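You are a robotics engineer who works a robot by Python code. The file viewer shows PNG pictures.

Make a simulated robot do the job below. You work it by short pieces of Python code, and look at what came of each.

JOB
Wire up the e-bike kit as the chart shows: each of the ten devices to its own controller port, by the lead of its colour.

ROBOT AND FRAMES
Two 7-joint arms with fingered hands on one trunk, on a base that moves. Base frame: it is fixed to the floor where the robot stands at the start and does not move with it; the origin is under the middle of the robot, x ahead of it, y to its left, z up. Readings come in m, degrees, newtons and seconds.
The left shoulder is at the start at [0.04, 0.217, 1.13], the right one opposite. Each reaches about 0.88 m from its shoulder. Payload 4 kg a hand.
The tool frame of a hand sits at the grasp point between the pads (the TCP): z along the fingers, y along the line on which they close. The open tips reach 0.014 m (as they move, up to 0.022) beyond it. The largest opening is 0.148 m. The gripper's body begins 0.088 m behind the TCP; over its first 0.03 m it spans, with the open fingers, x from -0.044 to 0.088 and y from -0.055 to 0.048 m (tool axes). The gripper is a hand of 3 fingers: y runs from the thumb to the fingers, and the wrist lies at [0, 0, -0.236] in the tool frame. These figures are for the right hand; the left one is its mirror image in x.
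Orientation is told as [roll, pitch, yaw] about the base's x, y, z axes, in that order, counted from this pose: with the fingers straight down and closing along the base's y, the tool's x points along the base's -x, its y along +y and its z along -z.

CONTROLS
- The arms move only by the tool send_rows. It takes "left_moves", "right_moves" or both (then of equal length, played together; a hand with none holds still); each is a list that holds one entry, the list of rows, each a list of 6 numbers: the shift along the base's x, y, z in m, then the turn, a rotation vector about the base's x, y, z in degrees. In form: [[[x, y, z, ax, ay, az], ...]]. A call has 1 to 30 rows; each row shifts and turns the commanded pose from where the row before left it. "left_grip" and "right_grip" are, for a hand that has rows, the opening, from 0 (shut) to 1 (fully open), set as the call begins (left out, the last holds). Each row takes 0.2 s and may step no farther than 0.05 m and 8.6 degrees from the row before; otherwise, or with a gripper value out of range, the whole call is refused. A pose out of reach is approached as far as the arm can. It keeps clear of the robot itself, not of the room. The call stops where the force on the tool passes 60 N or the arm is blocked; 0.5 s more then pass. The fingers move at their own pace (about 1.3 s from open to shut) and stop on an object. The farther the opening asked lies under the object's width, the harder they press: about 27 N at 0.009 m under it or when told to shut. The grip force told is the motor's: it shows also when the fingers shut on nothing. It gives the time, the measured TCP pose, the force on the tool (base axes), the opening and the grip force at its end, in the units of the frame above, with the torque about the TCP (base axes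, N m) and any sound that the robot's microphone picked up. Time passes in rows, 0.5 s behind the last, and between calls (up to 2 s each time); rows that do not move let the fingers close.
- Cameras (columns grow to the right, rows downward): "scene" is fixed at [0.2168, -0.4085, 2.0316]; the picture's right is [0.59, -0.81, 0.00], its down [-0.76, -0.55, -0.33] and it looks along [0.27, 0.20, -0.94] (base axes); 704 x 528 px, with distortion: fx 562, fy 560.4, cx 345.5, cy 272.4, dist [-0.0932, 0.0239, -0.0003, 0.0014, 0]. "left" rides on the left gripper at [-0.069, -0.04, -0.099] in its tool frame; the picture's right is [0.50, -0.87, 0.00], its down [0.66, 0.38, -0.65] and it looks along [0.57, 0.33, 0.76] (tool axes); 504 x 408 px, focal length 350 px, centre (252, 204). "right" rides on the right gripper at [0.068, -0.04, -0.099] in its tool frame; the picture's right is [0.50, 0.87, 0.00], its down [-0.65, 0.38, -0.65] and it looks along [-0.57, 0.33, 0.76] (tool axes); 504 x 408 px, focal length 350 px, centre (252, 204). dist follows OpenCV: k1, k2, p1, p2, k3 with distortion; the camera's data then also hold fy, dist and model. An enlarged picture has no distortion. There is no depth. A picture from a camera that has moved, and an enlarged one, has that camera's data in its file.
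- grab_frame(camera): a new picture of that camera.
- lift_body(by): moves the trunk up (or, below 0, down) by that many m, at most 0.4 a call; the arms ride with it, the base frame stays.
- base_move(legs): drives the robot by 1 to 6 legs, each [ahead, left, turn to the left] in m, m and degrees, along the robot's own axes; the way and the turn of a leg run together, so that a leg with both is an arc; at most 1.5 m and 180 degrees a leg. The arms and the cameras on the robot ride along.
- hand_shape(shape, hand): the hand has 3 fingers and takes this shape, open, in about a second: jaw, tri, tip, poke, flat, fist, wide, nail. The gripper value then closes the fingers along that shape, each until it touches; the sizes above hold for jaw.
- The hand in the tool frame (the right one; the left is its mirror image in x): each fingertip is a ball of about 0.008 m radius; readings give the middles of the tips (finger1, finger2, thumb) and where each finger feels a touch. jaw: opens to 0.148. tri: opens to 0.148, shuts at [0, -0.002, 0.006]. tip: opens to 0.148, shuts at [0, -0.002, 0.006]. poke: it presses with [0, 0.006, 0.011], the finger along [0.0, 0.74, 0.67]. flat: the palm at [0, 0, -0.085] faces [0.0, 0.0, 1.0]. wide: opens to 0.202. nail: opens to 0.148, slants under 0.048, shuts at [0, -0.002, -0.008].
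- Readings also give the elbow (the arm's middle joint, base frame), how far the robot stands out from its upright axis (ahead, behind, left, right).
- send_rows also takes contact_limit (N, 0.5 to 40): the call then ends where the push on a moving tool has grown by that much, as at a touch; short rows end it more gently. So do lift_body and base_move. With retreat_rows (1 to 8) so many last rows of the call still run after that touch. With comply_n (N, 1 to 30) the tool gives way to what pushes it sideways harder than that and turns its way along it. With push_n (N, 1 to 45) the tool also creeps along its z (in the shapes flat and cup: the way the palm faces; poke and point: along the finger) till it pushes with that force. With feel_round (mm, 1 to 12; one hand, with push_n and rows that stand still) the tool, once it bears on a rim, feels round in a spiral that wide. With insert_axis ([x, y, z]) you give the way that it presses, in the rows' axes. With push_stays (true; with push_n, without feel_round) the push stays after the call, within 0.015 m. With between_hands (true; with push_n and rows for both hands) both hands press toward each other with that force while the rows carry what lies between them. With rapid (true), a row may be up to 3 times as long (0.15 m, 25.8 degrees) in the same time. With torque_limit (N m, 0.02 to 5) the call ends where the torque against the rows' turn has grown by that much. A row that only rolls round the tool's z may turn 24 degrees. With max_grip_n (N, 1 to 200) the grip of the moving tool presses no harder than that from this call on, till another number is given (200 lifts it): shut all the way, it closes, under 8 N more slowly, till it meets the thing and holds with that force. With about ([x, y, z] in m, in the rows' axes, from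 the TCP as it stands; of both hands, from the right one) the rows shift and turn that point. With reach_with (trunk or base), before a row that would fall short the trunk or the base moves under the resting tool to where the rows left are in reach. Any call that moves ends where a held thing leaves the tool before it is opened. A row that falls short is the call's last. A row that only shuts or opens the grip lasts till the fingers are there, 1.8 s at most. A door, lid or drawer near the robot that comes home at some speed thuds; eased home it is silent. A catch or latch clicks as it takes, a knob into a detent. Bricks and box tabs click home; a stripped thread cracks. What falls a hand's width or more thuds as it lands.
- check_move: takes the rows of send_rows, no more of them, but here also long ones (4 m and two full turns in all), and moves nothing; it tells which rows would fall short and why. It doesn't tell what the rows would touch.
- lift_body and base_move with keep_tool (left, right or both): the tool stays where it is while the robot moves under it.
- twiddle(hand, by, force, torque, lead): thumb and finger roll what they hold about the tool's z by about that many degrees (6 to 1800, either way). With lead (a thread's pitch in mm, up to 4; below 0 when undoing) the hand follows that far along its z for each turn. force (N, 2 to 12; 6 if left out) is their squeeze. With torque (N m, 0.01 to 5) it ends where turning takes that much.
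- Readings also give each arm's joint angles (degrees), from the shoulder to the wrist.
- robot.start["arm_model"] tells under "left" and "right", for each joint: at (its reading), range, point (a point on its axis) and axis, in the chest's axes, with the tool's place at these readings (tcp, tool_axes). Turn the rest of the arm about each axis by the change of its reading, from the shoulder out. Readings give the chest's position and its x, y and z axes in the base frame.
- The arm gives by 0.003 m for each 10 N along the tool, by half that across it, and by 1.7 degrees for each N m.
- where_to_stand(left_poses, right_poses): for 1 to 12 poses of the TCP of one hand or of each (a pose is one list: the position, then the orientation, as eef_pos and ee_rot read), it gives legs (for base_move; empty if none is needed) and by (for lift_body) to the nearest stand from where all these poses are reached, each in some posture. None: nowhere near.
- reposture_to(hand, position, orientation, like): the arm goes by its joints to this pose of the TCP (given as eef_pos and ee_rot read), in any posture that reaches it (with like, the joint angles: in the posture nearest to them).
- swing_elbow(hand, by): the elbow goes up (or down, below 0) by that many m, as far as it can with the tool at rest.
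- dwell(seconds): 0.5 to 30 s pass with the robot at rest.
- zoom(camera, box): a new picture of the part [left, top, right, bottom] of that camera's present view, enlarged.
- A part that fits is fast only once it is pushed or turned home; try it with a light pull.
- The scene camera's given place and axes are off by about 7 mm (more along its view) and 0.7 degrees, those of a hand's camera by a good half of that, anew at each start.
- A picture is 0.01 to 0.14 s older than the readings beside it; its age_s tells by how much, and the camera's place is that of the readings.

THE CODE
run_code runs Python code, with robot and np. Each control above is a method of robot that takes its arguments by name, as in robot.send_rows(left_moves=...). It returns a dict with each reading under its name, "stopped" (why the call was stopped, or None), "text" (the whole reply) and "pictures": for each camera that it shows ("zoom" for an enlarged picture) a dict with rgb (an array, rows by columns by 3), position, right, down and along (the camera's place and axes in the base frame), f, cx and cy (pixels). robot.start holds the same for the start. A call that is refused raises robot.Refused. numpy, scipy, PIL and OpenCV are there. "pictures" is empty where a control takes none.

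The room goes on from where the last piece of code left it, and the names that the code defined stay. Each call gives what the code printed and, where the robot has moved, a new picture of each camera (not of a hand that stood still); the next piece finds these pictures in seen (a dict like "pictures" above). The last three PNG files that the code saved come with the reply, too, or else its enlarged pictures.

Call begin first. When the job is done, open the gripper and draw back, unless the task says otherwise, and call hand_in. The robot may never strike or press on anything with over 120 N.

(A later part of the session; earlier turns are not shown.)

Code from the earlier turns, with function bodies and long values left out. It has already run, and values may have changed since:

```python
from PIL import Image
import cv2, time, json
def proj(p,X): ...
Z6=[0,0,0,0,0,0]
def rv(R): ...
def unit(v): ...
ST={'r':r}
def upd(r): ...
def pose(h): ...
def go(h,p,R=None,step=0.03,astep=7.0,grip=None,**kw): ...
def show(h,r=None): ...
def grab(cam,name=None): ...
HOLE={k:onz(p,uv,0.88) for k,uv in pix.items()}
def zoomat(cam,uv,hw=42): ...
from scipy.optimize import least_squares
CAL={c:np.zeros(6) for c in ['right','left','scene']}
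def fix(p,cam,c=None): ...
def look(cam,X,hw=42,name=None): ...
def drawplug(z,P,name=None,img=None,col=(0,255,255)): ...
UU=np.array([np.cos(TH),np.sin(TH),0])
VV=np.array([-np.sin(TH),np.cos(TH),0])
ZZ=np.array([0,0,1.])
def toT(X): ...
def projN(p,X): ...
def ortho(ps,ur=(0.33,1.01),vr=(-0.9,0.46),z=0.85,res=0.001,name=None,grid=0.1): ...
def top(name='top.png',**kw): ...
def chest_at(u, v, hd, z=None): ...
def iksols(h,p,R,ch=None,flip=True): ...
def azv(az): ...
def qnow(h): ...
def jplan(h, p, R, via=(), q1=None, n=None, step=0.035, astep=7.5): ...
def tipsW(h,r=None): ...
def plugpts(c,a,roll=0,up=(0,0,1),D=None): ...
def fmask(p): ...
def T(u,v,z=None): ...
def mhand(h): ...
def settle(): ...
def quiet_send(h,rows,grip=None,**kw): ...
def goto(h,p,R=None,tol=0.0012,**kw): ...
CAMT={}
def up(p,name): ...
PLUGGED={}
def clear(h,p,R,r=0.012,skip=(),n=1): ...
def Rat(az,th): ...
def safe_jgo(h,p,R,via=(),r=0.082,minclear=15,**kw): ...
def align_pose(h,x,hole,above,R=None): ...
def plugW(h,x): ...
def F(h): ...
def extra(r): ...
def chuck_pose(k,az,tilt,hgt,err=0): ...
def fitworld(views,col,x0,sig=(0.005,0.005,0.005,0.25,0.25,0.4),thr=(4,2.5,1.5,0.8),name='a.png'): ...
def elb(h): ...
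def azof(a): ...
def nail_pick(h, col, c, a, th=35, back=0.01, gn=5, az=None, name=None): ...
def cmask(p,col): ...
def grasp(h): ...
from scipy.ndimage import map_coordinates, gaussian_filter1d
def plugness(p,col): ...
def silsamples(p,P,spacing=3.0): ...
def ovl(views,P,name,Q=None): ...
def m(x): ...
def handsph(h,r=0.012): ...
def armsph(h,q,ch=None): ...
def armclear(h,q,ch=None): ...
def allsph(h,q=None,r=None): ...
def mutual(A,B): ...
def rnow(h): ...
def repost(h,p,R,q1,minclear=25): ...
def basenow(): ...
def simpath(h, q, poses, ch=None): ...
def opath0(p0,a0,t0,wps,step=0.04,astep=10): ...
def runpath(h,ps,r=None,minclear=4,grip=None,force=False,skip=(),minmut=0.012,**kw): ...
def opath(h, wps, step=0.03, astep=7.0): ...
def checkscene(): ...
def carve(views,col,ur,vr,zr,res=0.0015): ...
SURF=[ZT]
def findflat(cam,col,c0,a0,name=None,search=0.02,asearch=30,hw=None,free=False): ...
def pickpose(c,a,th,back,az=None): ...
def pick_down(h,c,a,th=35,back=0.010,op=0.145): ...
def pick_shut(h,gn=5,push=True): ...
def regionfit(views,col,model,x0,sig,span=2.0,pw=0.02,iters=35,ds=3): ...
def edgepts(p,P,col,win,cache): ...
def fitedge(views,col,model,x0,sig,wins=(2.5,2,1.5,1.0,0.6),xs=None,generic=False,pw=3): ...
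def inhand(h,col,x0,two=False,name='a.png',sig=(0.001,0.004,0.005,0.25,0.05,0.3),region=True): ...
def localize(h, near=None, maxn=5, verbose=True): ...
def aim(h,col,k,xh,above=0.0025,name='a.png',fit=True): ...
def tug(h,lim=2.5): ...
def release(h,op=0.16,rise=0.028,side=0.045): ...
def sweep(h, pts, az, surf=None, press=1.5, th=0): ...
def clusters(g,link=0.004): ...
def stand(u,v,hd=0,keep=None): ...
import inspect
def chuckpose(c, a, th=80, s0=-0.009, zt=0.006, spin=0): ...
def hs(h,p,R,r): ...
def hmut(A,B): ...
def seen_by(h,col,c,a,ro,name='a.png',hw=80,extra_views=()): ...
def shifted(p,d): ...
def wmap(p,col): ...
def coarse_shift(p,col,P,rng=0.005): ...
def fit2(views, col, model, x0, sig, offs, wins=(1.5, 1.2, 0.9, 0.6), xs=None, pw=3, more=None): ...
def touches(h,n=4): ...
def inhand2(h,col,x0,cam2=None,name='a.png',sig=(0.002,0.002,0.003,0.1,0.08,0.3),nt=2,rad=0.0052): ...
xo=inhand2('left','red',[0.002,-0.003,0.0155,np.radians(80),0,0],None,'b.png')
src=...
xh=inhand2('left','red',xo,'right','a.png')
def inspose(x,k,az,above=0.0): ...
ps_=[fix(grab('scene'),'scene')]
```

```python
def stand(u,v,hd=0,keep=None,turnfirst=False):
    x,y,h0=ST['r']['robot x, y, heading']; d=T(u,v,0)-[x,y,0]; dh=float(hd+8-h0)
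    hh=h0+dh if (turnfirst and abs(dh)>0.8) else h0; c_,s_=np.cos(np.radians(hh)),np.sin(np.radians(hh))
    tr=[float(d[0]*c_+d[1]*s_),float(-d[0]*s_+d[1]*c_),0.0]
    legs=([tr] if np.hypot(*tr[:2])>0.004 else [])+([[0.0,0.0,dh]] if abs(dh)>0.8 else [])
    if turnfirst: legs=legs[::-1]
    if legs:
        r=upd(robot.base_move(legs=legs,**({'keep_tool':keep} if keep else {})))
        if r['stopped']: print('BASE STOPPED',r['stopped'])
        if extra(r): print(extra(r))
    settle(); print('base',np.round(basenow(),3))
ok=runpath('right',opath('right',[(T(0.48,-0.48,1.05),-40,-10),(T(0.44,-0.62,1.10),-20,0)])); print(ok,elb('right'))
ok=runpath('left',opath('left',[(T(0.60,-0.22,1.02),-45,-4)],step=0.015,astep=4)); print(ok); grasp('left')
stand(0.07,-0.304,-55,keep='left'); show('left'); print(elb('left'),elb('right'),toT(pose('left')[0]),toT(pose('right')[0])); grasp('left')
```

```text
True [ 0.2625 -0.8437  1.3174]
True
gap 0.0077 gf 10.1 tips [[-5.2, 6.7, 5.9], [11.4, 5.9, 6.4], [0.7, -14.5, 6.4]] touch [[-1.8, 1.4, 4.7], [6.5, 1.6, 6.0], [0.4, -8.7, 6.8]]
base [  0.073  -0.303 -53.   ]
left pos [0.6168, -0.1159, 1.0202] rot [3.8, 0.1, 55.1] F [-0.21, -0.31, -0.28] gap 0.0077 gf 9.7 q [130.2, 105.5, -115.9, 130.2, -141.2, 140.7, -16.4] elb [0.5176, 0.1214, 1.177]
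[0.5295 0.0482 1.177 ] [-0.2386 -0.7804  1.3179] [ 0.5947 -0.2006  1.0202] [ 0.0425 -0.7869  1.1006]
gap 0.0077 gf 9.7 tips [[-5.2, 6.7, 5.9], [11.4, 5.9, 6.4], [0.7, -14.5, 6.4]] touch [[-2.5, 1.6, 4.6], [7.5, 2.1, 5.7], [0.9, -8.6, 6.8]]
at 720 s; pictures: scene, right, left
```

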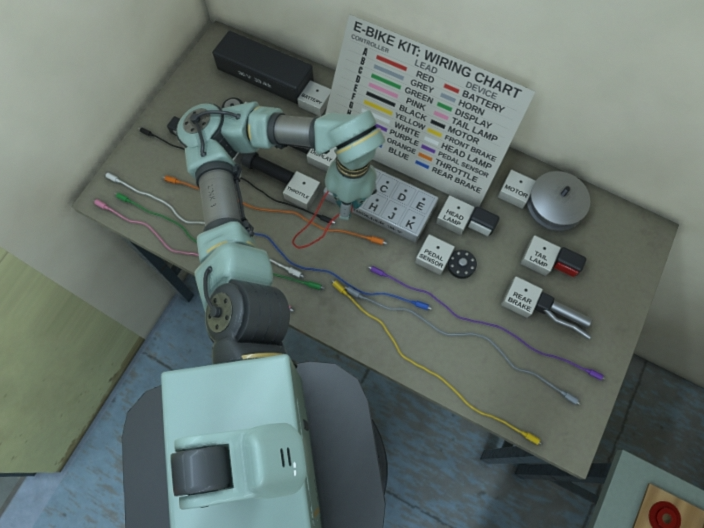

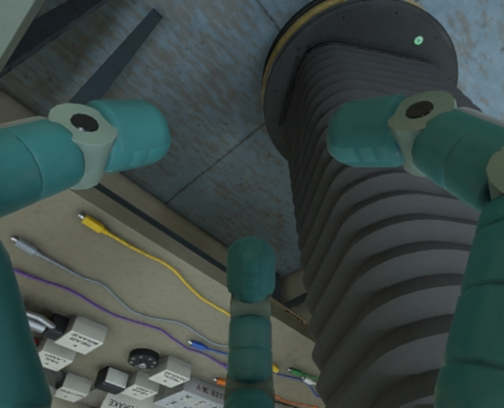

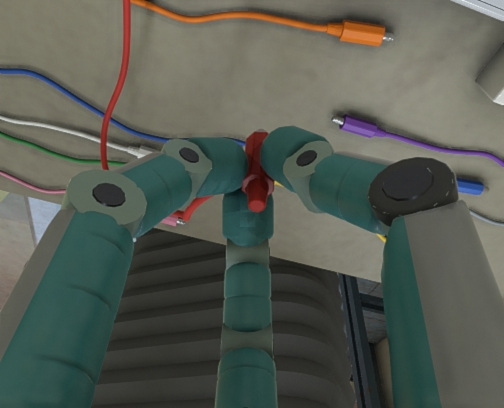

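```python
ok=runpath('left',opath('left',[(T(0.72,-0.20,1.04),0,-4)],step=0.015,astep=4)); print(ok)
stand(0.09,-0.11,-60,keep='left'); print(elb('left'),toT(pose('left')[0]))
p_,R_=inspose(xh,'battery',30,0.0)
ps=opath('left',[(T(0.775,-0.10,1.05),30,-4),(T(0.80,0.03,1.04),30,-4),(p_+[0,0,0.075],30,-4.2)],step=0.015,astep=4)
print(simpath('left',qnow('left'),ps), min(clear('left',p,R,0.013)[0] for p,R in ps))
ok=runpath('left',ps); print(ok); show('left'); grasp('left')
look('scene',T(0.75,-0.03,0.9),100,'a.png');
```

```text
True
base [  0.09  -0.11 -59.7 ]
[0.6491 0.0641 1.2717] [ 0.7196 -0.2027  1.0414]
(np.float64(26.8), array([  39.3853,   87.0624,  -31.9563,   47.1304, -134.1802,  119.2366,    8.1386]), (29, 'bwall', 5)) (9.6, 'chart', 'f1_2')
True
left pos [0.8739, 0.1739, 0.9991] rot [4.1, 0.2, 128.0] F [0.37, -0.36, 0.23] gap 0.0077 gf 9.7 q [104.5, 89.9, -102.3, 49.4, -126.3, 115.2, 11.2] elb [0.6043, 0.2116, 1.2296]
gap 0.0077 gf 9.7 tips [[-5.9, 5.9, 6.4], [10.7, 6.9, 6.3], [0.7, -14.5, 6.4]] touch [[-2.2, 0.7, 6.6], [7.8, 2.0, 6.0], [1.0, -9.1, 6.1]]
at 736 s; pictures: scene, right, left, a.png
```

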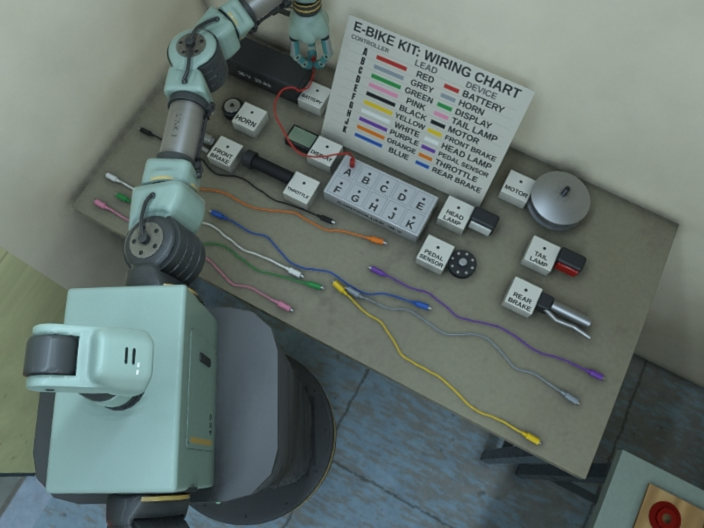

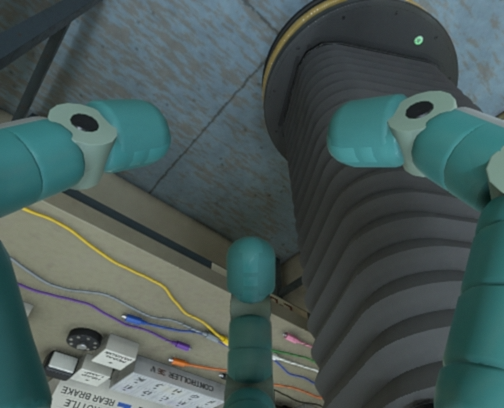

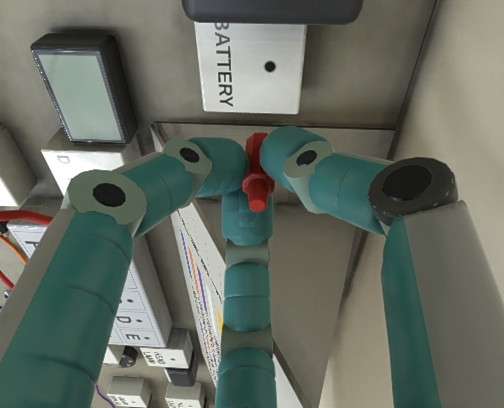

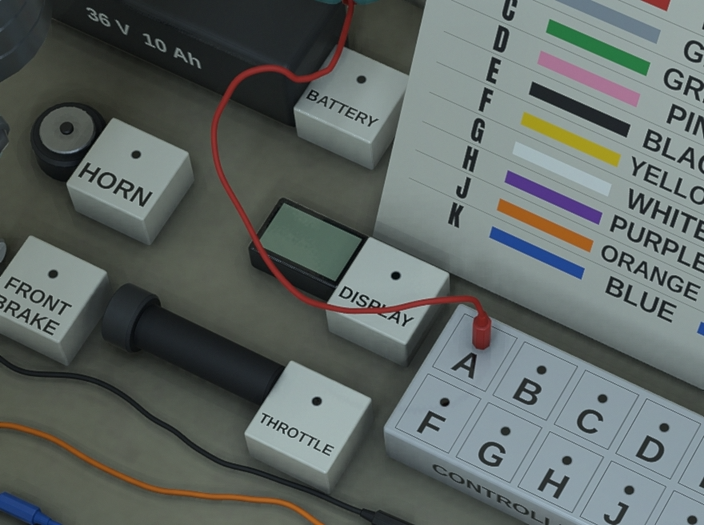

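```python
def findhole2(z,X,tol=0.006,dia=0.0068):
    g=cv2.GaussianBlur(cv2.cvtColor(z['rgb'],cv2.COLOR_RGB2GRAY),(0,0),1.0).astype(np.float32)
    # rectify on the socket's plane, 0.1 mm a pixel
    n=int((tol+0.007)/0.0001); s=(np.arange(-n,n+1))*0.0001; G=X+s[None,:,None]*UU+s[:,None,None]*VV
    uv=projN(z,G)[0]-0.5; im=cv2.remap(g,uv[...,0].astype(np.float32),uv[...,1].astype(np.float32),cv2.INTER_LINEAR,borderValue=np.nan)
    fm=cv2.remap(cv2.dilate(fmask(z),np.ones((7,7),np.uint8)),uv[...,0].astype(np.float32),uv[...,1].astype(np.float32),cv2.INTER_NEAREST)
    bad=np.isnan(im)|(fm>0)
    if bad.mean()>0.8: return None
    hi=np.percentile(im[~bad],70); L=np.where(bad,0.5,np.clip(np.nan_to_num(im)/hi,0,1)).astype(np.float32)
    r0=dia/2/0.0001; yy,xx=np.mgrid[-50:51,-50:51]; rr=np.hypot(xx,yy); a_=(rr<r0-4).astype(np.float32); b_=((rr>r0+4)&(rr<50)).astype(np.float32)
    sc=cv2.filter2D(L,-1,b_/b_.sum()-a_/a_.sum(),borderType=cv2.BORDER_REPLICATE); Y,Xg=np.mgrid[-n:n+1,-n:n+1]; sc[np.hypot(Y,Xg)>tol/0.0001]=-1
    j,i=np.unravel_index(sc.argmax(),sc.shape)
    if sc[j,i]<0.3: return None
    an=np.radians(np.arange(0,360,6)); t=np.arange(r0-12,r0+12.1,0.5); co=[j+np.sin(an)[:,None]*t,i+np.cos(an)[:,None]*t]
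    pr=map_coordinates(L,co,order=1,mode='nearest'); bd=map_coordinates(bad.astype(np.float32),co,order=0,mode='nearest').max(1)>0
    lo,hi_=pr[:,:6].mean(1),pr[:,-6:].mean(1); ok=(~bd)&(hi_>0.65)&(lo<0.5)&(hi_-lo>0.35)
    if ok.sum()<26: return None
    e=np.array([t[np.argmax(p>(l+h_)/2)] for p,l,h_ in zip(pr,lo,hi_)]); pts=np.c_[i+np.cos(an)*e,j+np.sin(an)*e][ok]
    so=least_squares(lambda x:np.r_[np.linalg.norm(pts-x[:2],axis=1)-x[2],(x[2]-r0)*0.5],[i,j,r0],loss='soft_l1',f_scale=1.0)
    rms=np.sqrt(np.mean(so.fun[:-1]**2))
    if rms>2.2 or abs(so.x[2]-r0)>4.5: return None
    return X+(so.x[0]-n)*0.0001*UU+(so.x[1]-n)*0.0001*VV,so.x[2]*0.2,int(ok.sum()),rms*0.1
def loc2(h,k=None,maxn=4,verbose=True,name=None):
    # where the hand truly is, less its reading
    p=fix(grab(h),h); cand=[]
    for kk,X in HOLE.items():
        if kk in PLUGGED: continue
        d=X-p['position']; L=np.linalg.norm(d)
        if d@p['along']<0.04 or L>0.33 or -d[2]/L<0.3: continue
        c=proj(p,X)
        if 8<c[0]<496 and 8<c[1]<400 and (kk==k or not fmask(p)[int(c[1]),int(c[0])]): cand.append((0 if kk==k else L,L,kk,c))
    A=np.diag([1/0.003**2,1/0.003**2,1/0.001**2]); b=np.zeros(3); used=[]
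    for _,L,kk,c in sorted(cand,key=lambda t:t[0])[:maxn+3]:
        z=fix(zoomat(h,c,max(42,0.02*350/L)),h); f=findhole2(z,HOLE[kk])
        if kk==k and name: up(z,name)
        if f is None: continue
        d=unit(f[0]-z['position']); M=(np.eye(3)-np.outer(d,d))/(0.00012 if kk==k else 0.0002+0.002*L)**2; A+=M; b+=M@(HOLE[kk]-f[0]); used.append((kk,np.round(toT(HOLE[kk]-f[0])[:2]*1000,1).tolist(),round(float(f[1]),1),f[2]))
        if len(used)>=maxn: break
    dlt=np.linalg.solve(A,b)
    if verbose: print('loc',np.round(toT(dlt)*1000,1),used)
    return dlt,[u[0] for u in used]
h='left';k='battery'
dl,us=loc2(h,k)
xh=inhand2(h,'red',xh,None,'b.png')
p_,R_=align_pose(h,xh,HOLE[k],0.02); print(clear(h,p_-dl,R_,0.013,skip=(k,),n=2))
goto(h,p_-dl,R_,step=0.008); dl,us=loc2(h,k,name='a.png'); print(F(h))
```

```text
loc [ 0.1 -0.6  0. ] [('battery', [0.1, -0.6], 6.7, 60)]
c(mm) [ 3.  -3.1 13.6] th 87.7 side 0.9 roll 29 tip [ 3.4 -4.1 37. ] err 0.04 [35] good 55 off2 [] grip at -8.0
[(4.0, 'chart', 'f1_2'), (15.5, 'batt', 'th_0.5')]
loc [0. 0. 0.] []
[-0.0113 -0.0085 -0.26  ]
at 741 s; pictures: scene, left, b.png, a.png
```

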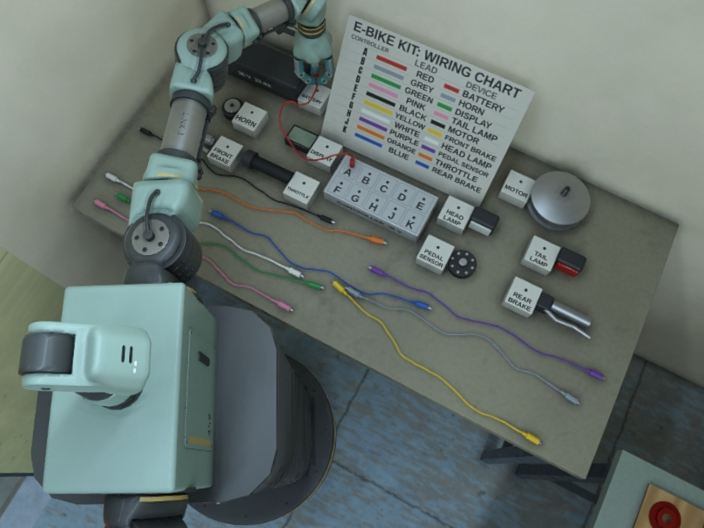

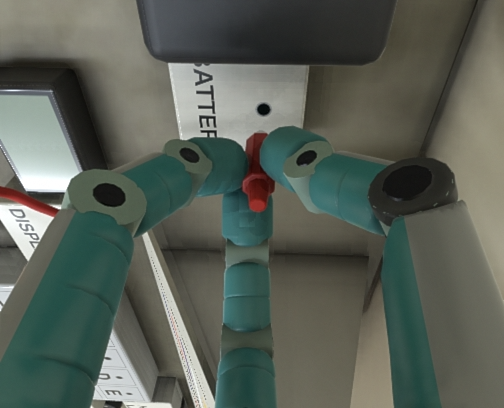

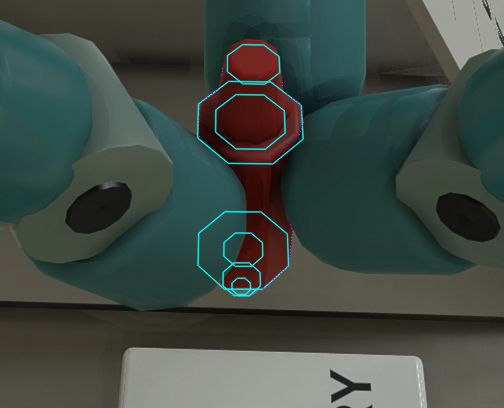

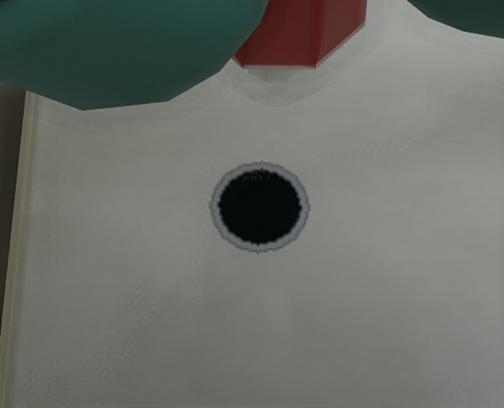

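```python
src=inspect.getsource(findhole2).replace("cv2.dilate(fmask(z),","cv2.dilate(cv2.morphologyEx((fmask(z)>0).astype(np.uint8)*(z['rgb'].max(-1)>30),cv2.MORPH_OPEN,np.ones((9,9),np.uint8)),"); exec(src)
dl,us=loc2(h,k)
for i in range(2):
    settle(); p,R=pose(h); pc=fix(grab(h),h); print(np.round(R.T@(pc['position']-p)*1000,2),np.round(R.T@pc['along'],4),np.round(R.T@pc['right'],4))
x_=inhand2(h,'red',[0.002,-0.003,0.0155,np.radians(85),0,0.5],None,'b.png')
x_=inhand2(h,'red',xh,None,'a.png')
```

```text
loc [ 0.8 -0.2  0. ] [('battery', [0.8, -0.2], 6.7, 60)]
[ -68.96  -40.06 -101.39] [0.5656 0.3348 0.7537] [ 0.5004 -0.8657  0.009 ]
[ -68.96  -40.06 -101.39] [0.5656 0.3348 0.7537] [ 0.5005 -0.8657  0.009 ]
c(mm) [ 1.6 -1.7 15. ] th 87.2 side -0.8 roll 28 tip [ 1.3 -2.8 38.5] err 0.05 [37] good 57 off2 [] grip at -9.1
c(mm) [ 1.7 -2.1 12.9] th 85.1 side -0.3 roll 30 tip [ 1.6 -4.1 36.3] err 0.13 [11] good 33 off2 [] grip at -7.1
at 744 s; pictures: scene, b.png, a.png
```

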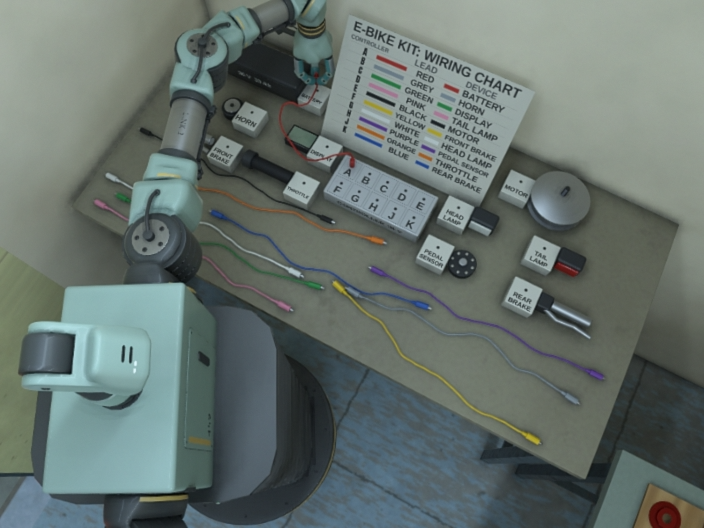

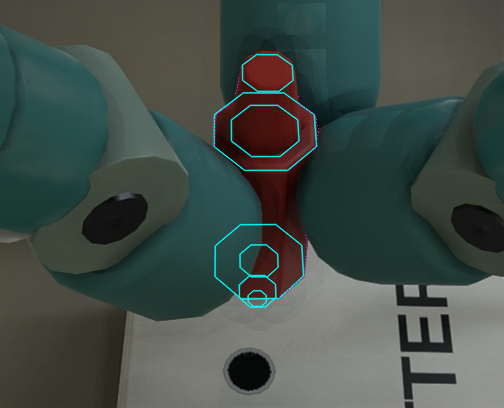

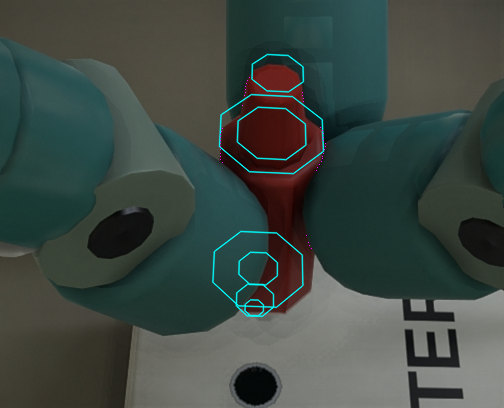

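```python
pc=grab('left'); zz=zoomat('left',(100,100),50); print(np.array(pc['along'])-zz['along'],zz['cx'],zz['cy'])
_fix0=fix; CT={}
for hh,sx in (('left',-1),('right',1)):
    p,R=pose(hh); raw_=grab(hh); M=R.T@np.c_[raw_['right'],raw_['down'],raw_['along']]; print(hh,np.round(R.T@(np.array(raw_['position'])-p)*1000,1),np.round(M.T,3).tolist())
    f_=_fix0(raw_,hh); M2=R.T@np.c_[f_['right'],f_['down'],f_['along']]
    U,_,Vt=np.linalg.svd(M2+CAMT[hh][1]); 
    CT[hh]=(np.array([-0.069 if sx<0 else 0.068,-0.04,-0.099])+M@CAL[hh][:3],U@Vt); print(CT[hh][0],CAMT[hh][0],rv(M2@CAMT[hh][1].T))
def fix(p,cam,c=None):
    if cam=='scene': return _fix0(p,cam,c)
    pp,R=pose(cam); q=dict(p); q['position']=pp+R@CT[cam][0]; q['right'],q['down'],q['along']=(R@CT[cam][1]).T; return q
xh=inhand2(h,'red',[0.002,-0.003,0.0155,np.radians(85),0,0.5],None,'b.png')
dl,us=loc2(h,k); t,aw=plugW(h,xh); print(np.round(toT(t+dl-HOLE[k])*1000,1),np.degrees(toT(aw)[:2]).round(1))
```

```text
[0. 0. 0.] 1018.1 728.2
left [ -70.8  -39.4 -101.7] [[0.498, -0.867, 0.002], [0.657, 0.376, -0.654], [0.566, 0.327, 0.757]]
[-0.0672 -0.0406 -0.0987] [-0.0666 -0.04   -0.0999] [-0.0933 -0.1341  0.0072]
right [ 68.4 -37.7 -98.1] [[0.5, 0.866, -0.0], [-0.655, 0.378, -0.654], [-0.566, 0.327, 0.756]]
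[ 0.0658 -0.0373 -0.0987] [ 0.0669 -0.0374 -0.098 ] [-0.0191 -0.0278  0.0332]
c(mm) [ 2.6 -2.9 16.1] th 87.6 side 0.4 roll 29 tip [ 2.8 -3.9 39.6] err 0.04 [37] good 61 off2 [] grip at -10.4
loc [-0.7 -0.1  0. ] [('battery', [-0.7, -0.1], 6.6, 60)]
[-0.6 -2.3 18.2] [-0.1  0.3]
at 745 s; pictures: scene, b.png
```

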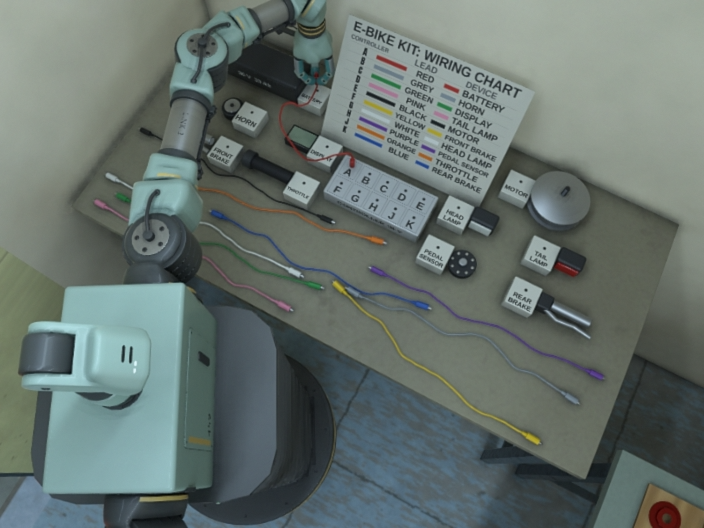

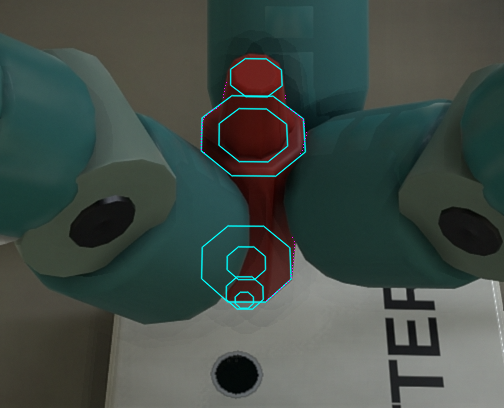

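```python
def rel(h,dp,n=1,tail=2,**kw):
    return quiet_send(h,[[float(v) for v in np.r_[np.array(dp)/n,0,0,0]]]*n+[Z6]*tail,**kw)
off=t+dl-HOLE[k]; rel(h,ZZ*0.005-off,4); settle()
z=look('scene',HOLE[k]+[0,0,0.01],58); c_,a_,ro_=mhand(h)(xh)[:3]
im=drawplug(z,plugpts(c_,a_,ro_)); uv=proj(z,HOLE[k]).astype(int)
Image.fromarray(np.hstack([z['rgb'][uv[1]-130:uv[1]+50,uv[0]-90:uv[0]+90],im[uv[1]-130:uv[1]+50,uv[0]-90:uv[0]+90]])).resize((1080,540),Image.BICUBIC).save('a.png')
up(look(h,HOLE[k],60),'b.png'); print(F(h))
```

```text
[ 0.2548 -0.1267  0.13  ]
at 747 s; pictures: scene, left, a.png, b.png
```

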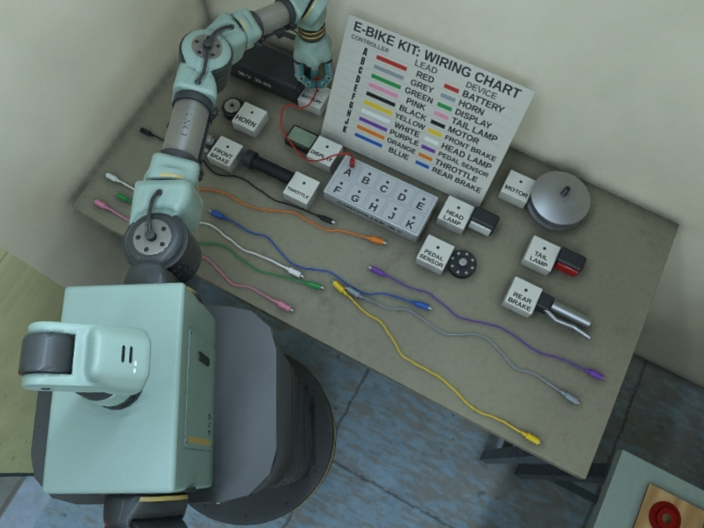

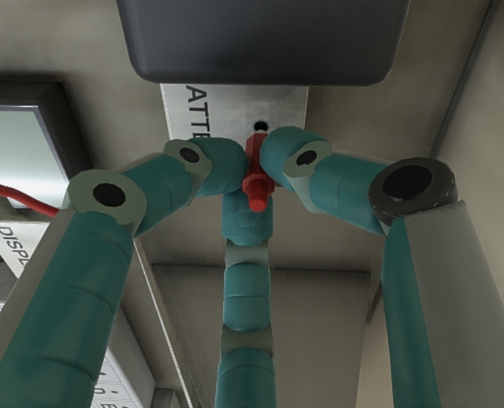

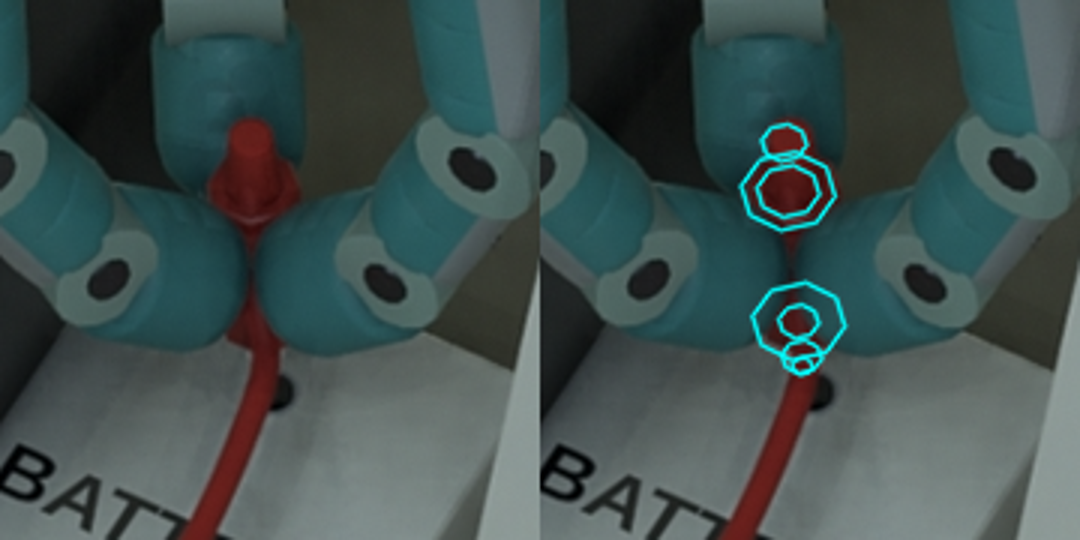

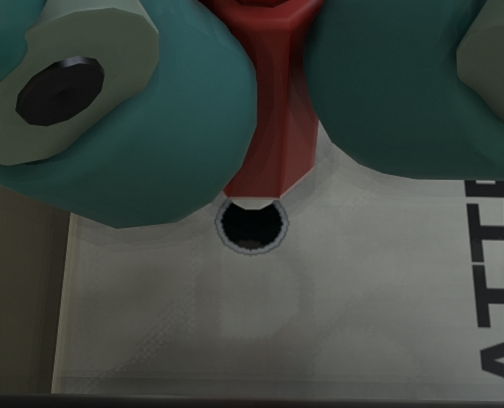

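```python
def pushin(h,xh,k,dl=np.zeros(3),step=0.0015,maxd=0.0175,fmax=19):
    log=[]; snapd=False
    for i in range(40):
        r=quiet_send(h,[[0,0,-step,0,0,0],Z6,Z6]); f=F(h); tq=r.get(h+'_torque'); t,aw=plugW(h,xh); d=(t+dl-HOLE[k])[2]
        log.append('%.1f:%.1f(%.1f,%.1f)'%(d*1000,f[2],f[0],f[1])); ex=extra(r)
        if any('snap' in l or 'click' in l for l in ex): snapd=True; log.append('SNAP'); break
        if ex: log.append(str(ex))
        if r['stopped'] or f[2]>fmax or d<-maxd or (f[2]>6 and d>-0.0015): break
    print(' '.join(log)); return snapd
rel(h,T(0,-0.0006,-0.002),1)
sn=pushin(h,xh,k); grasp(h)
look('scene',HOLE[k]+[0,0,0.01],58,'a.png'); up(look(h,HOLE[k]+[0,0,0.015],70),'b.png')
```

```text
0.6:-0.2(0.2,-0.1) 0.3:0.3(0.0,-0.3) -2.6:-0.1(0.2,0.3) -2.8:0.4(0.0,0.4) -3.9:2.0(-0.1,0.8) -4.4:3.5(-0.1,0.7) -6.0:4.7(0.1,0.6) -6.5:5.4(0.1,1.3) -6.8:6.4(0.2,0.4) -7.5:8.2(0.3,0.8) -8.9:10.3(0.4,0.9) -8.1:11.5(0.3,0.7) -10.6:9.2(-0.2,0.8) SNAP
gap 0.0083 gf 14.0 tips [[-5.0, 4.7, 4.9], [10.9, 5.9, 6.6], [0.7, -14.5, 6.4]] touch [[-1.2, 0.9, 4.6], [8.4, 1.8, 5.3], [1.4, -8.9, 6.6]]
at 757 s; pictures: scene, left, a.png, b.png
```

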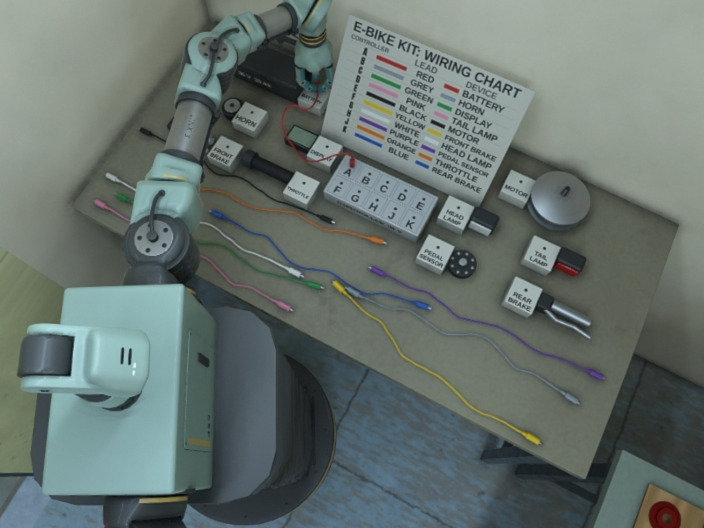

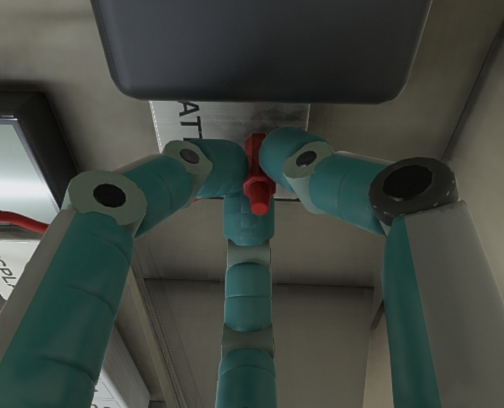

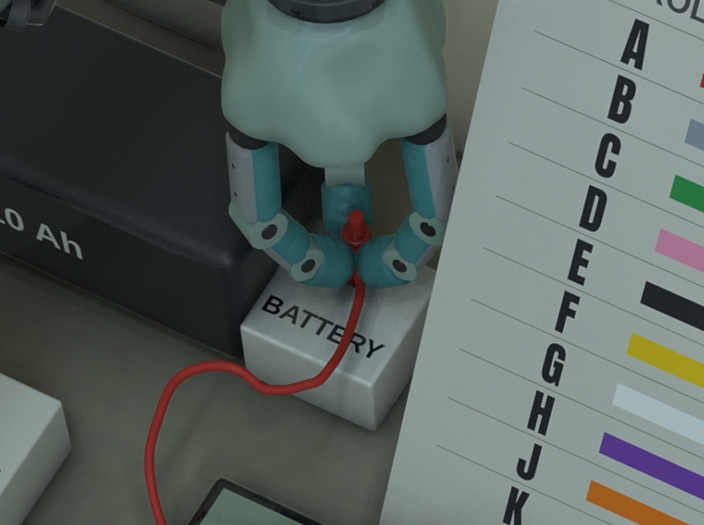

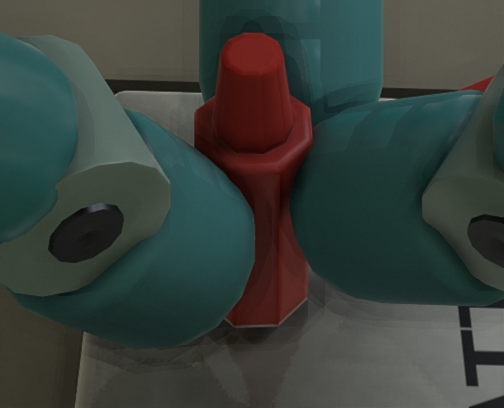

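```python
tug(h,2.5)
def letgo(h,op=0.14,rise=0.05):
    quiet_send(h,[Z6]*4,grip=op)
    r=quiet_send(h,[[0,0,rise/10,0,0,0]]*10+[Z6],contact_limit=3)
    print('let go',extra(r),F(h).round(1))
letgo(h); PLUGGED['battery']='red'
settle(); look('scene',T(0.82,0.0,0.9),75,'a.png');
```

```text
pull -4.2 N after 8 mm []
let go [] [-0.1 -0.2  0.1]
at 769 s; pictures: scene, left, a.png
```

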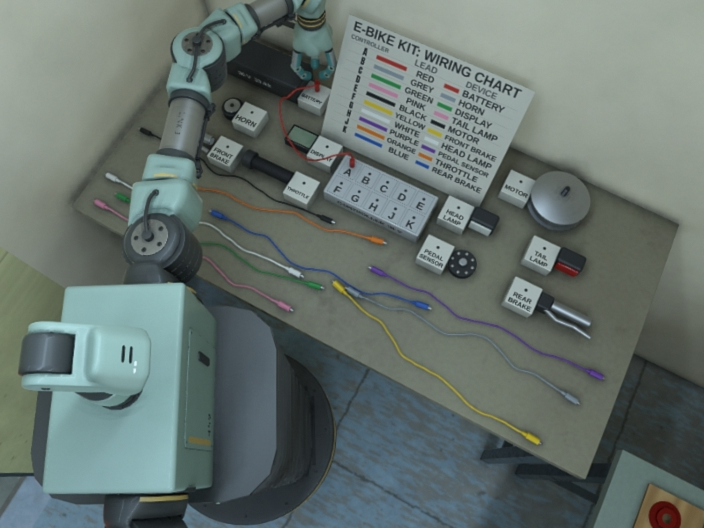

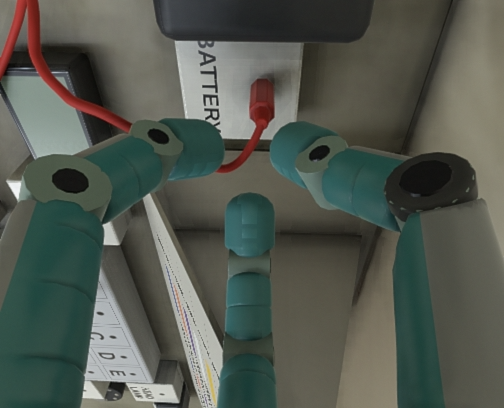

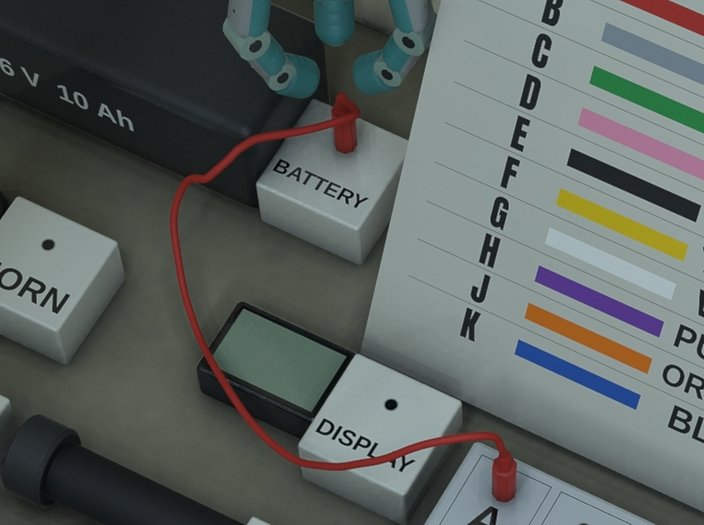

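```python
ok=runpath('left',opath('left',[(T(0.885,0.055,1.02),30,-4),(T(0.78,0.05,1.06),20,-4),(T(0.66,0.05,1.08),-20,0)])); print(ok,elb('left'))
stand(0.05,-0.30,-60); print(elb('left'),toT(pose('left')[0]))
ok=runpath('left',opath('left',[(T(0.55,0.0,1.10),-40,0)])); print(ok,elb('left'))
stand(0.05,-0.30,-30,keep='left');print(elb('left'))
stand(0.05,-0.30,0,keep='left');print(elb('left'),toT(pose('left')[0]),toT(pose('right')[0]))
top('top.png');
```

```text
True [0.5013 0.2736 1.2406]
base [  0.042  -0.296 -59.4  ]
[0.4561 0.0832 1.2397] [ 0.6152 -0.1364  1.0801]
True [0.3136 0.1381 1.2728]
base [  0.056  -0.299 -29.7  ]
[0.3594 0.1947 1.2575]
base [ 0.047 -0.305 -0.5  ]
[0.3512 0.173  1.2354] [0.5519 0.0003 1.1011] [ 0.4154 -0.6239  1.099 ]
at 790 s; pictures: scene, right, left, top.png
```

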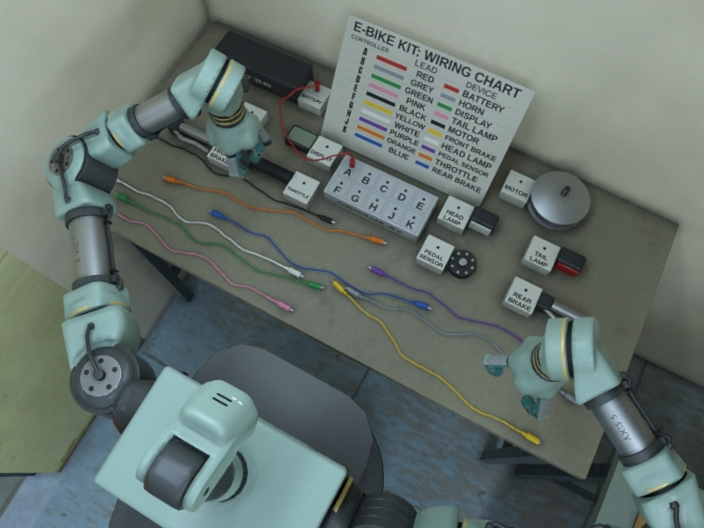

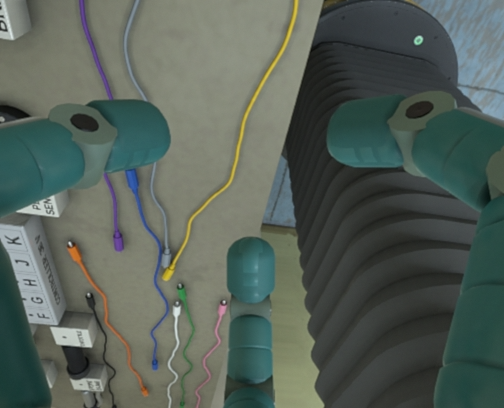

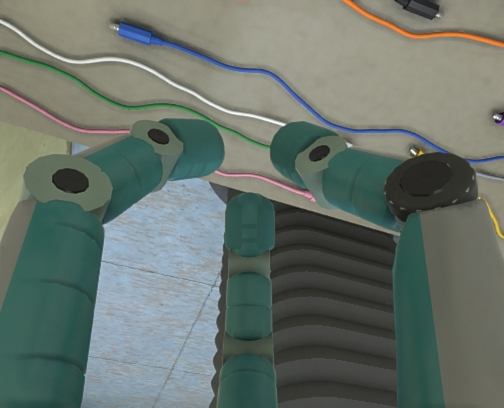

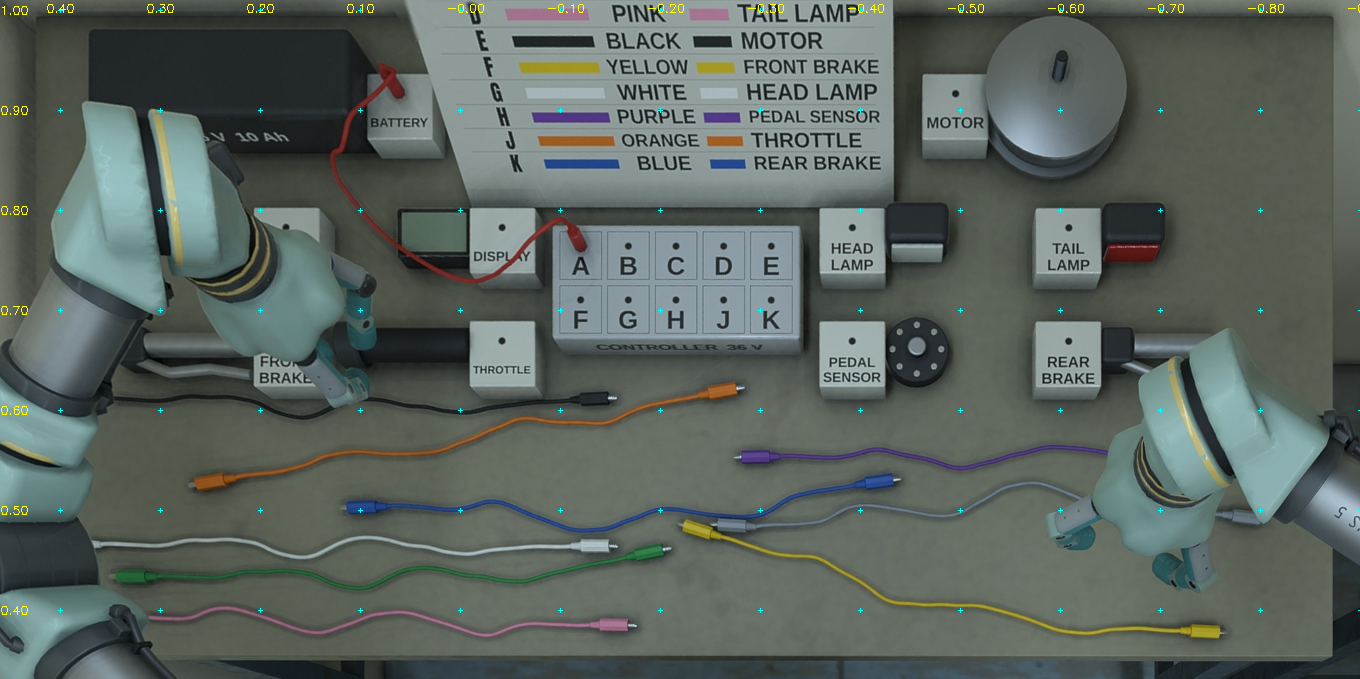

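```python
G={}
def shape(h,s):
    if ST['r'][h+'_shape']!=s: upd(robot.hand_shape(shape=s,hand=h))
def hover(h,col,c0,a0,scene=True,az=None,z=0.025,via=None,name='a.png',search=0.02):
    if scene: c0,a0,*_=findflat('scene',col,c0,a0,None,search=search)
    if abs(ST['r'][h+'_finger_gap']-0.04)>0.006: quiet_send(h,[Z6]*6,grip=0.28)
    pg,R=pickpose(c0,a0,0,-0.0095); p0=pose(h)[0]
    if az is None:
        ok=safe_jgo(h,pg+[0,0,0.09],R,via=via or [np.r_[p0[:2],max(p0[2],0.97)]],r=0.03)
        ok=ok and runpath(h,[(pg+[0,0,zz],R) for zz in (0.07,0.05,0.035,z)])
    else:
        az_=azof(a0); az_+=360*np.round((az-az_)/360)
        ok=runpath(h,opath(h,(via or [])+[(pg+[0,0,0.08],az_,0),(pg+[0,0,z],az_,0)]))
    if not ok: return None
    c,a,sc,e,n=findflat(h,col,c0,a0,name,search=0.008,asearch=12); G['c'],G['a'],G['q']=c,a,(sc,e,n); print('q',qnow(h).round(0)); return c,a
def pinch(h,col,c=None,a=None,op=0.19,name='b.png',back=-0.0095):
    c=G['c'] if c is None else c; a=G['a'] if a is None else a
    tz=pick_down(h,c,a,0,back,op)
    if tz.max()>10.5: print('FINGERS HIGH'); return False
    pick_shut(h,5)
    r=quiet_send(h,[[0,0,0.004,0,0,0]]*4); settle(); print(extra(r))
    G['x1']=inhand(h,col,[0,0.016,-0.006,0,0,np.radians(ST['roll'])],region=False,name=name); grasp(h)
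    return 0.009<ST['r'][h+'_finger_gap']<0.0145
res_=hover('right','green',T(0.458,-0.19),azv(-78))
```

```text
green score 30/30 T [ 0.4557 -0.1909] ang -78.3 pitch 0.0 roll 22 err 0.07 [62] moved [-2.1 -1.2]
green score 28/30 T [ 0.4576 -0.1922] ang -78.4 pitch -0.0 roll -3 err 0.05 [131] moved [ 2. -1.]
q [  79.   -1.  -98.   92. -132.  100.  142.]
at 799 s; pictures: scene, right, a.png
```

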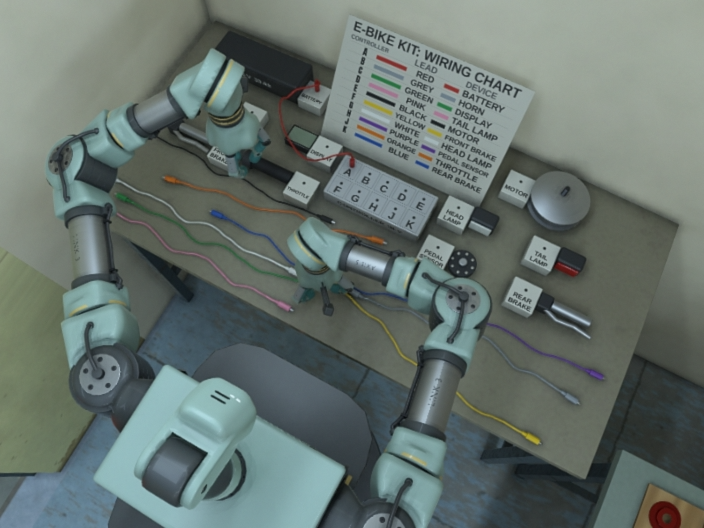

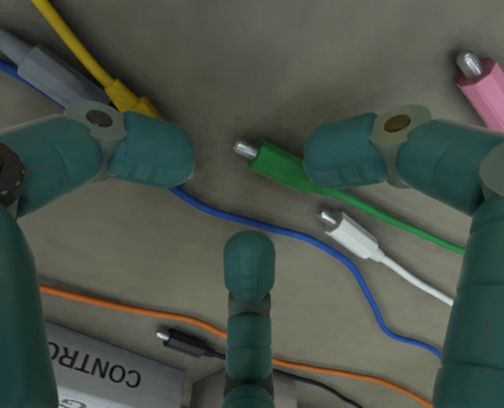

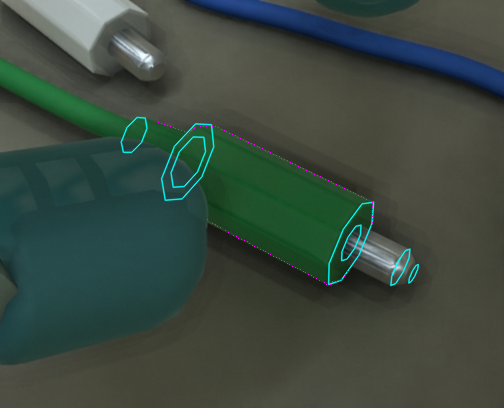

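```python
ZTIP=lambda h: -0.008 if ST['r'][h+'_shape']=='nail' else 0.006
def pickpose(c,a,th,back,az=None,h=None):
    h=h or G['h1']; R=Rat(azof(a) if az is None else az,th); return np.r_[c[:2],SURF[0]+0.009]-a*back-R@np.array([0,0.007,ZTIP(h)]),R
exec(inspect.getsource(hover).replace("    if scene:","    G['h1']=h\n    if scene:"))
def pinch(h,col,c=None,a=None,op=0.19,name='b.png',back=-0.0095):
    c=G['c'] if c is None else c; a=G['a'] if a is None else a; G['h1']=h
    pg,R=pickpose(c,a,0,back); p0=pose(h)[0]
    go(h,pg+[0,0,0.015],R,grip=op); quiet_send(h,[Z6]*2)
    r=quiet_send(h,[[0,0,-0.003,0,0,0]]*3+[[0,0,-0.001,0,0,0]]*11,contact_limit=2.0); settle()
    tz=(tipsW(h)[:,2]-SURF[0])*1000; print('down',bool(r['stopped']),'tips z',tz.round(1),r.get(h+'_touch'))
    if tz.mean()>10.3: print('FINGERS HIGH'); return False
    pick_shut(h,5)
    r=quiet_send(h,[[0,0,0.004,0,0,0]]*4); settle(); print(extra(r))
    G['x1']=inhand(h,col,[0,0.016,ZTIP(h)+0.0015,0,0,np.radians(ST['roll'])],region=False,name=name); grasp(h)
    return 0.009<ST['r'][h+'_finger_gap']<0.0145
h='right'; rel(h,[0,0,0.04],2); shape(h,'tri')
hover(h,'green',G['c'],G['a'],scene=False,az=-78)
print(pinch(h,'green'))
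```

```text
green score 27/30 T [ 0.4569 -0.1932] ang -78.4 pitch -0.0 roll -4 err 0.04 [117] moved [-0.5 -1.1]
q [  80.   -1.  -98.   92. -131.  100.  141.]
down True tips z [8.8 8.3 9.1] [[0.0158, 0.0126, 0.0156], [-0.0189, 0.0117, 0.0151], None]
shut [] tips z [8.5 7.9 9.4]
gap 0.0116 gf 5.4 tips [[11.3, 5.2, 5.7], [-12.1, 7.3, 6.3], [-0.3, -10.9, 4.8]] touch [[6.6, 7.1, 7.8], [-8.3, 7.1, 7.8], [-1.2, -5.6, 7.8]]
[]
c(mm) [-1.  16.1  7. ] th 3.5 side 0.8 roll -3 err 0.06 [57] good 64
gap 0.0108 gf 5.7 tips [[10.8, 7.2, 5.6], [-12.5, 7.8, 6.6], [-0.3, -10.9, 4.8]] touch [[5.2, 6.9, 7.3], [-6.9, 7.6, 6.5], [-1.0, -5.4, 7.9]]
True
at 815 s; pictures: scene, right, a.png, b.png
```

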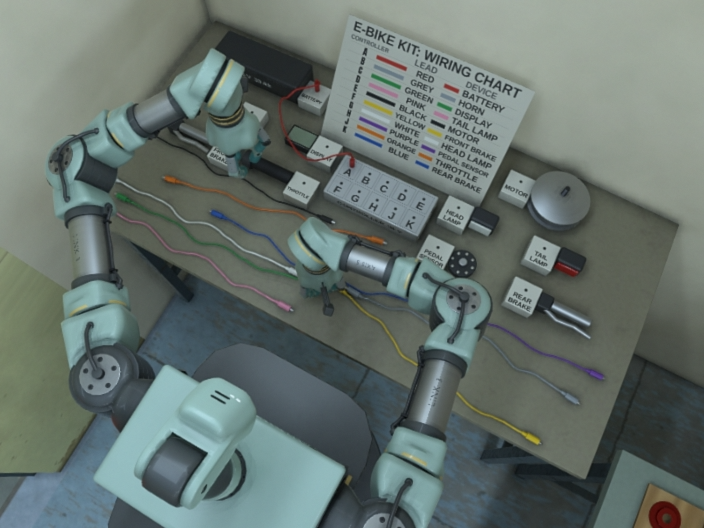

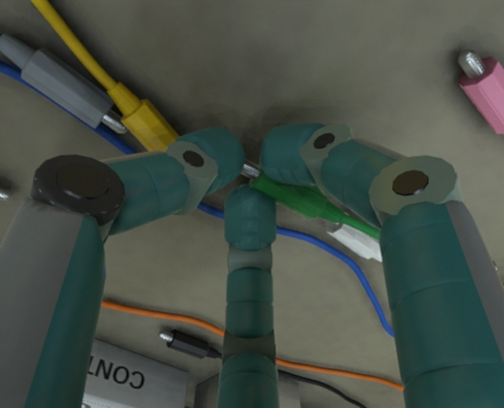

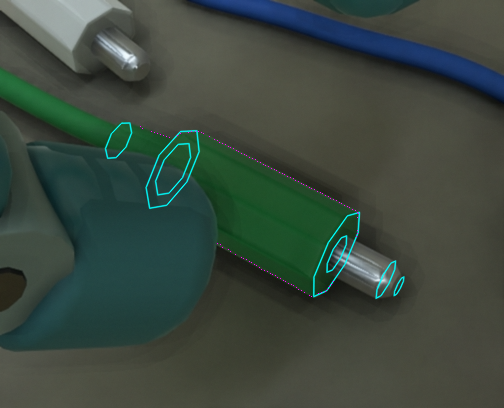

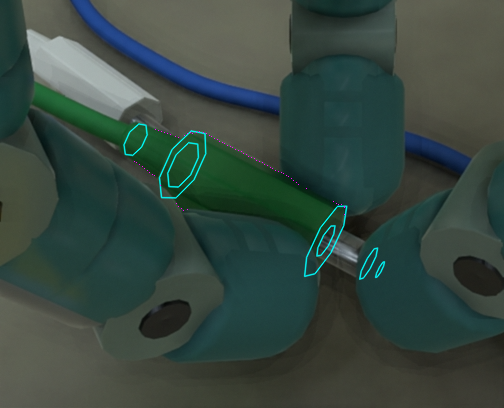

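```python
ps=opath(h,[(T(0.455,-0.205,0.90),-82,0),(T(0.43,-0.35,0.915),-90,-8),(T(0.43,-0.50,0.92),-90,-20)],step=0.014,astep=4)
print(simpath(h,qnow(h),ps)); ok=runpath(h,ps); print(ok,F(h).round(1)); grasp(h)
G['x1']=inhand(h,'green',G['x1'],region=False,name='b.png')
top('top.png');
```

```text
(np.float64(17.9), array([ 100.3916,   55.5802, -123.5194,  124.6542, -104.8952,   55.715 ,  138.7472]), (210, 'table', 5))
True [ 0.1  0.1 -0.7]
gap 0.0103 gf 4.6 tips [[10.8, 7.2, 5.6], [-12.4, 7.6, 5.6], [0.0, -10.8, 7.2]] touch [[5.9, 6.8, 7.0], [-6.6, 6.9, 7.5], [0.9, -5.6, 8.5]]
c(mm) [-0.9 16.3  7.5] th 3.1 side 1.3 roll -1 err 0.05 [48] good 55
at 823 s; pictures: scene, right, b.png, top.png
```

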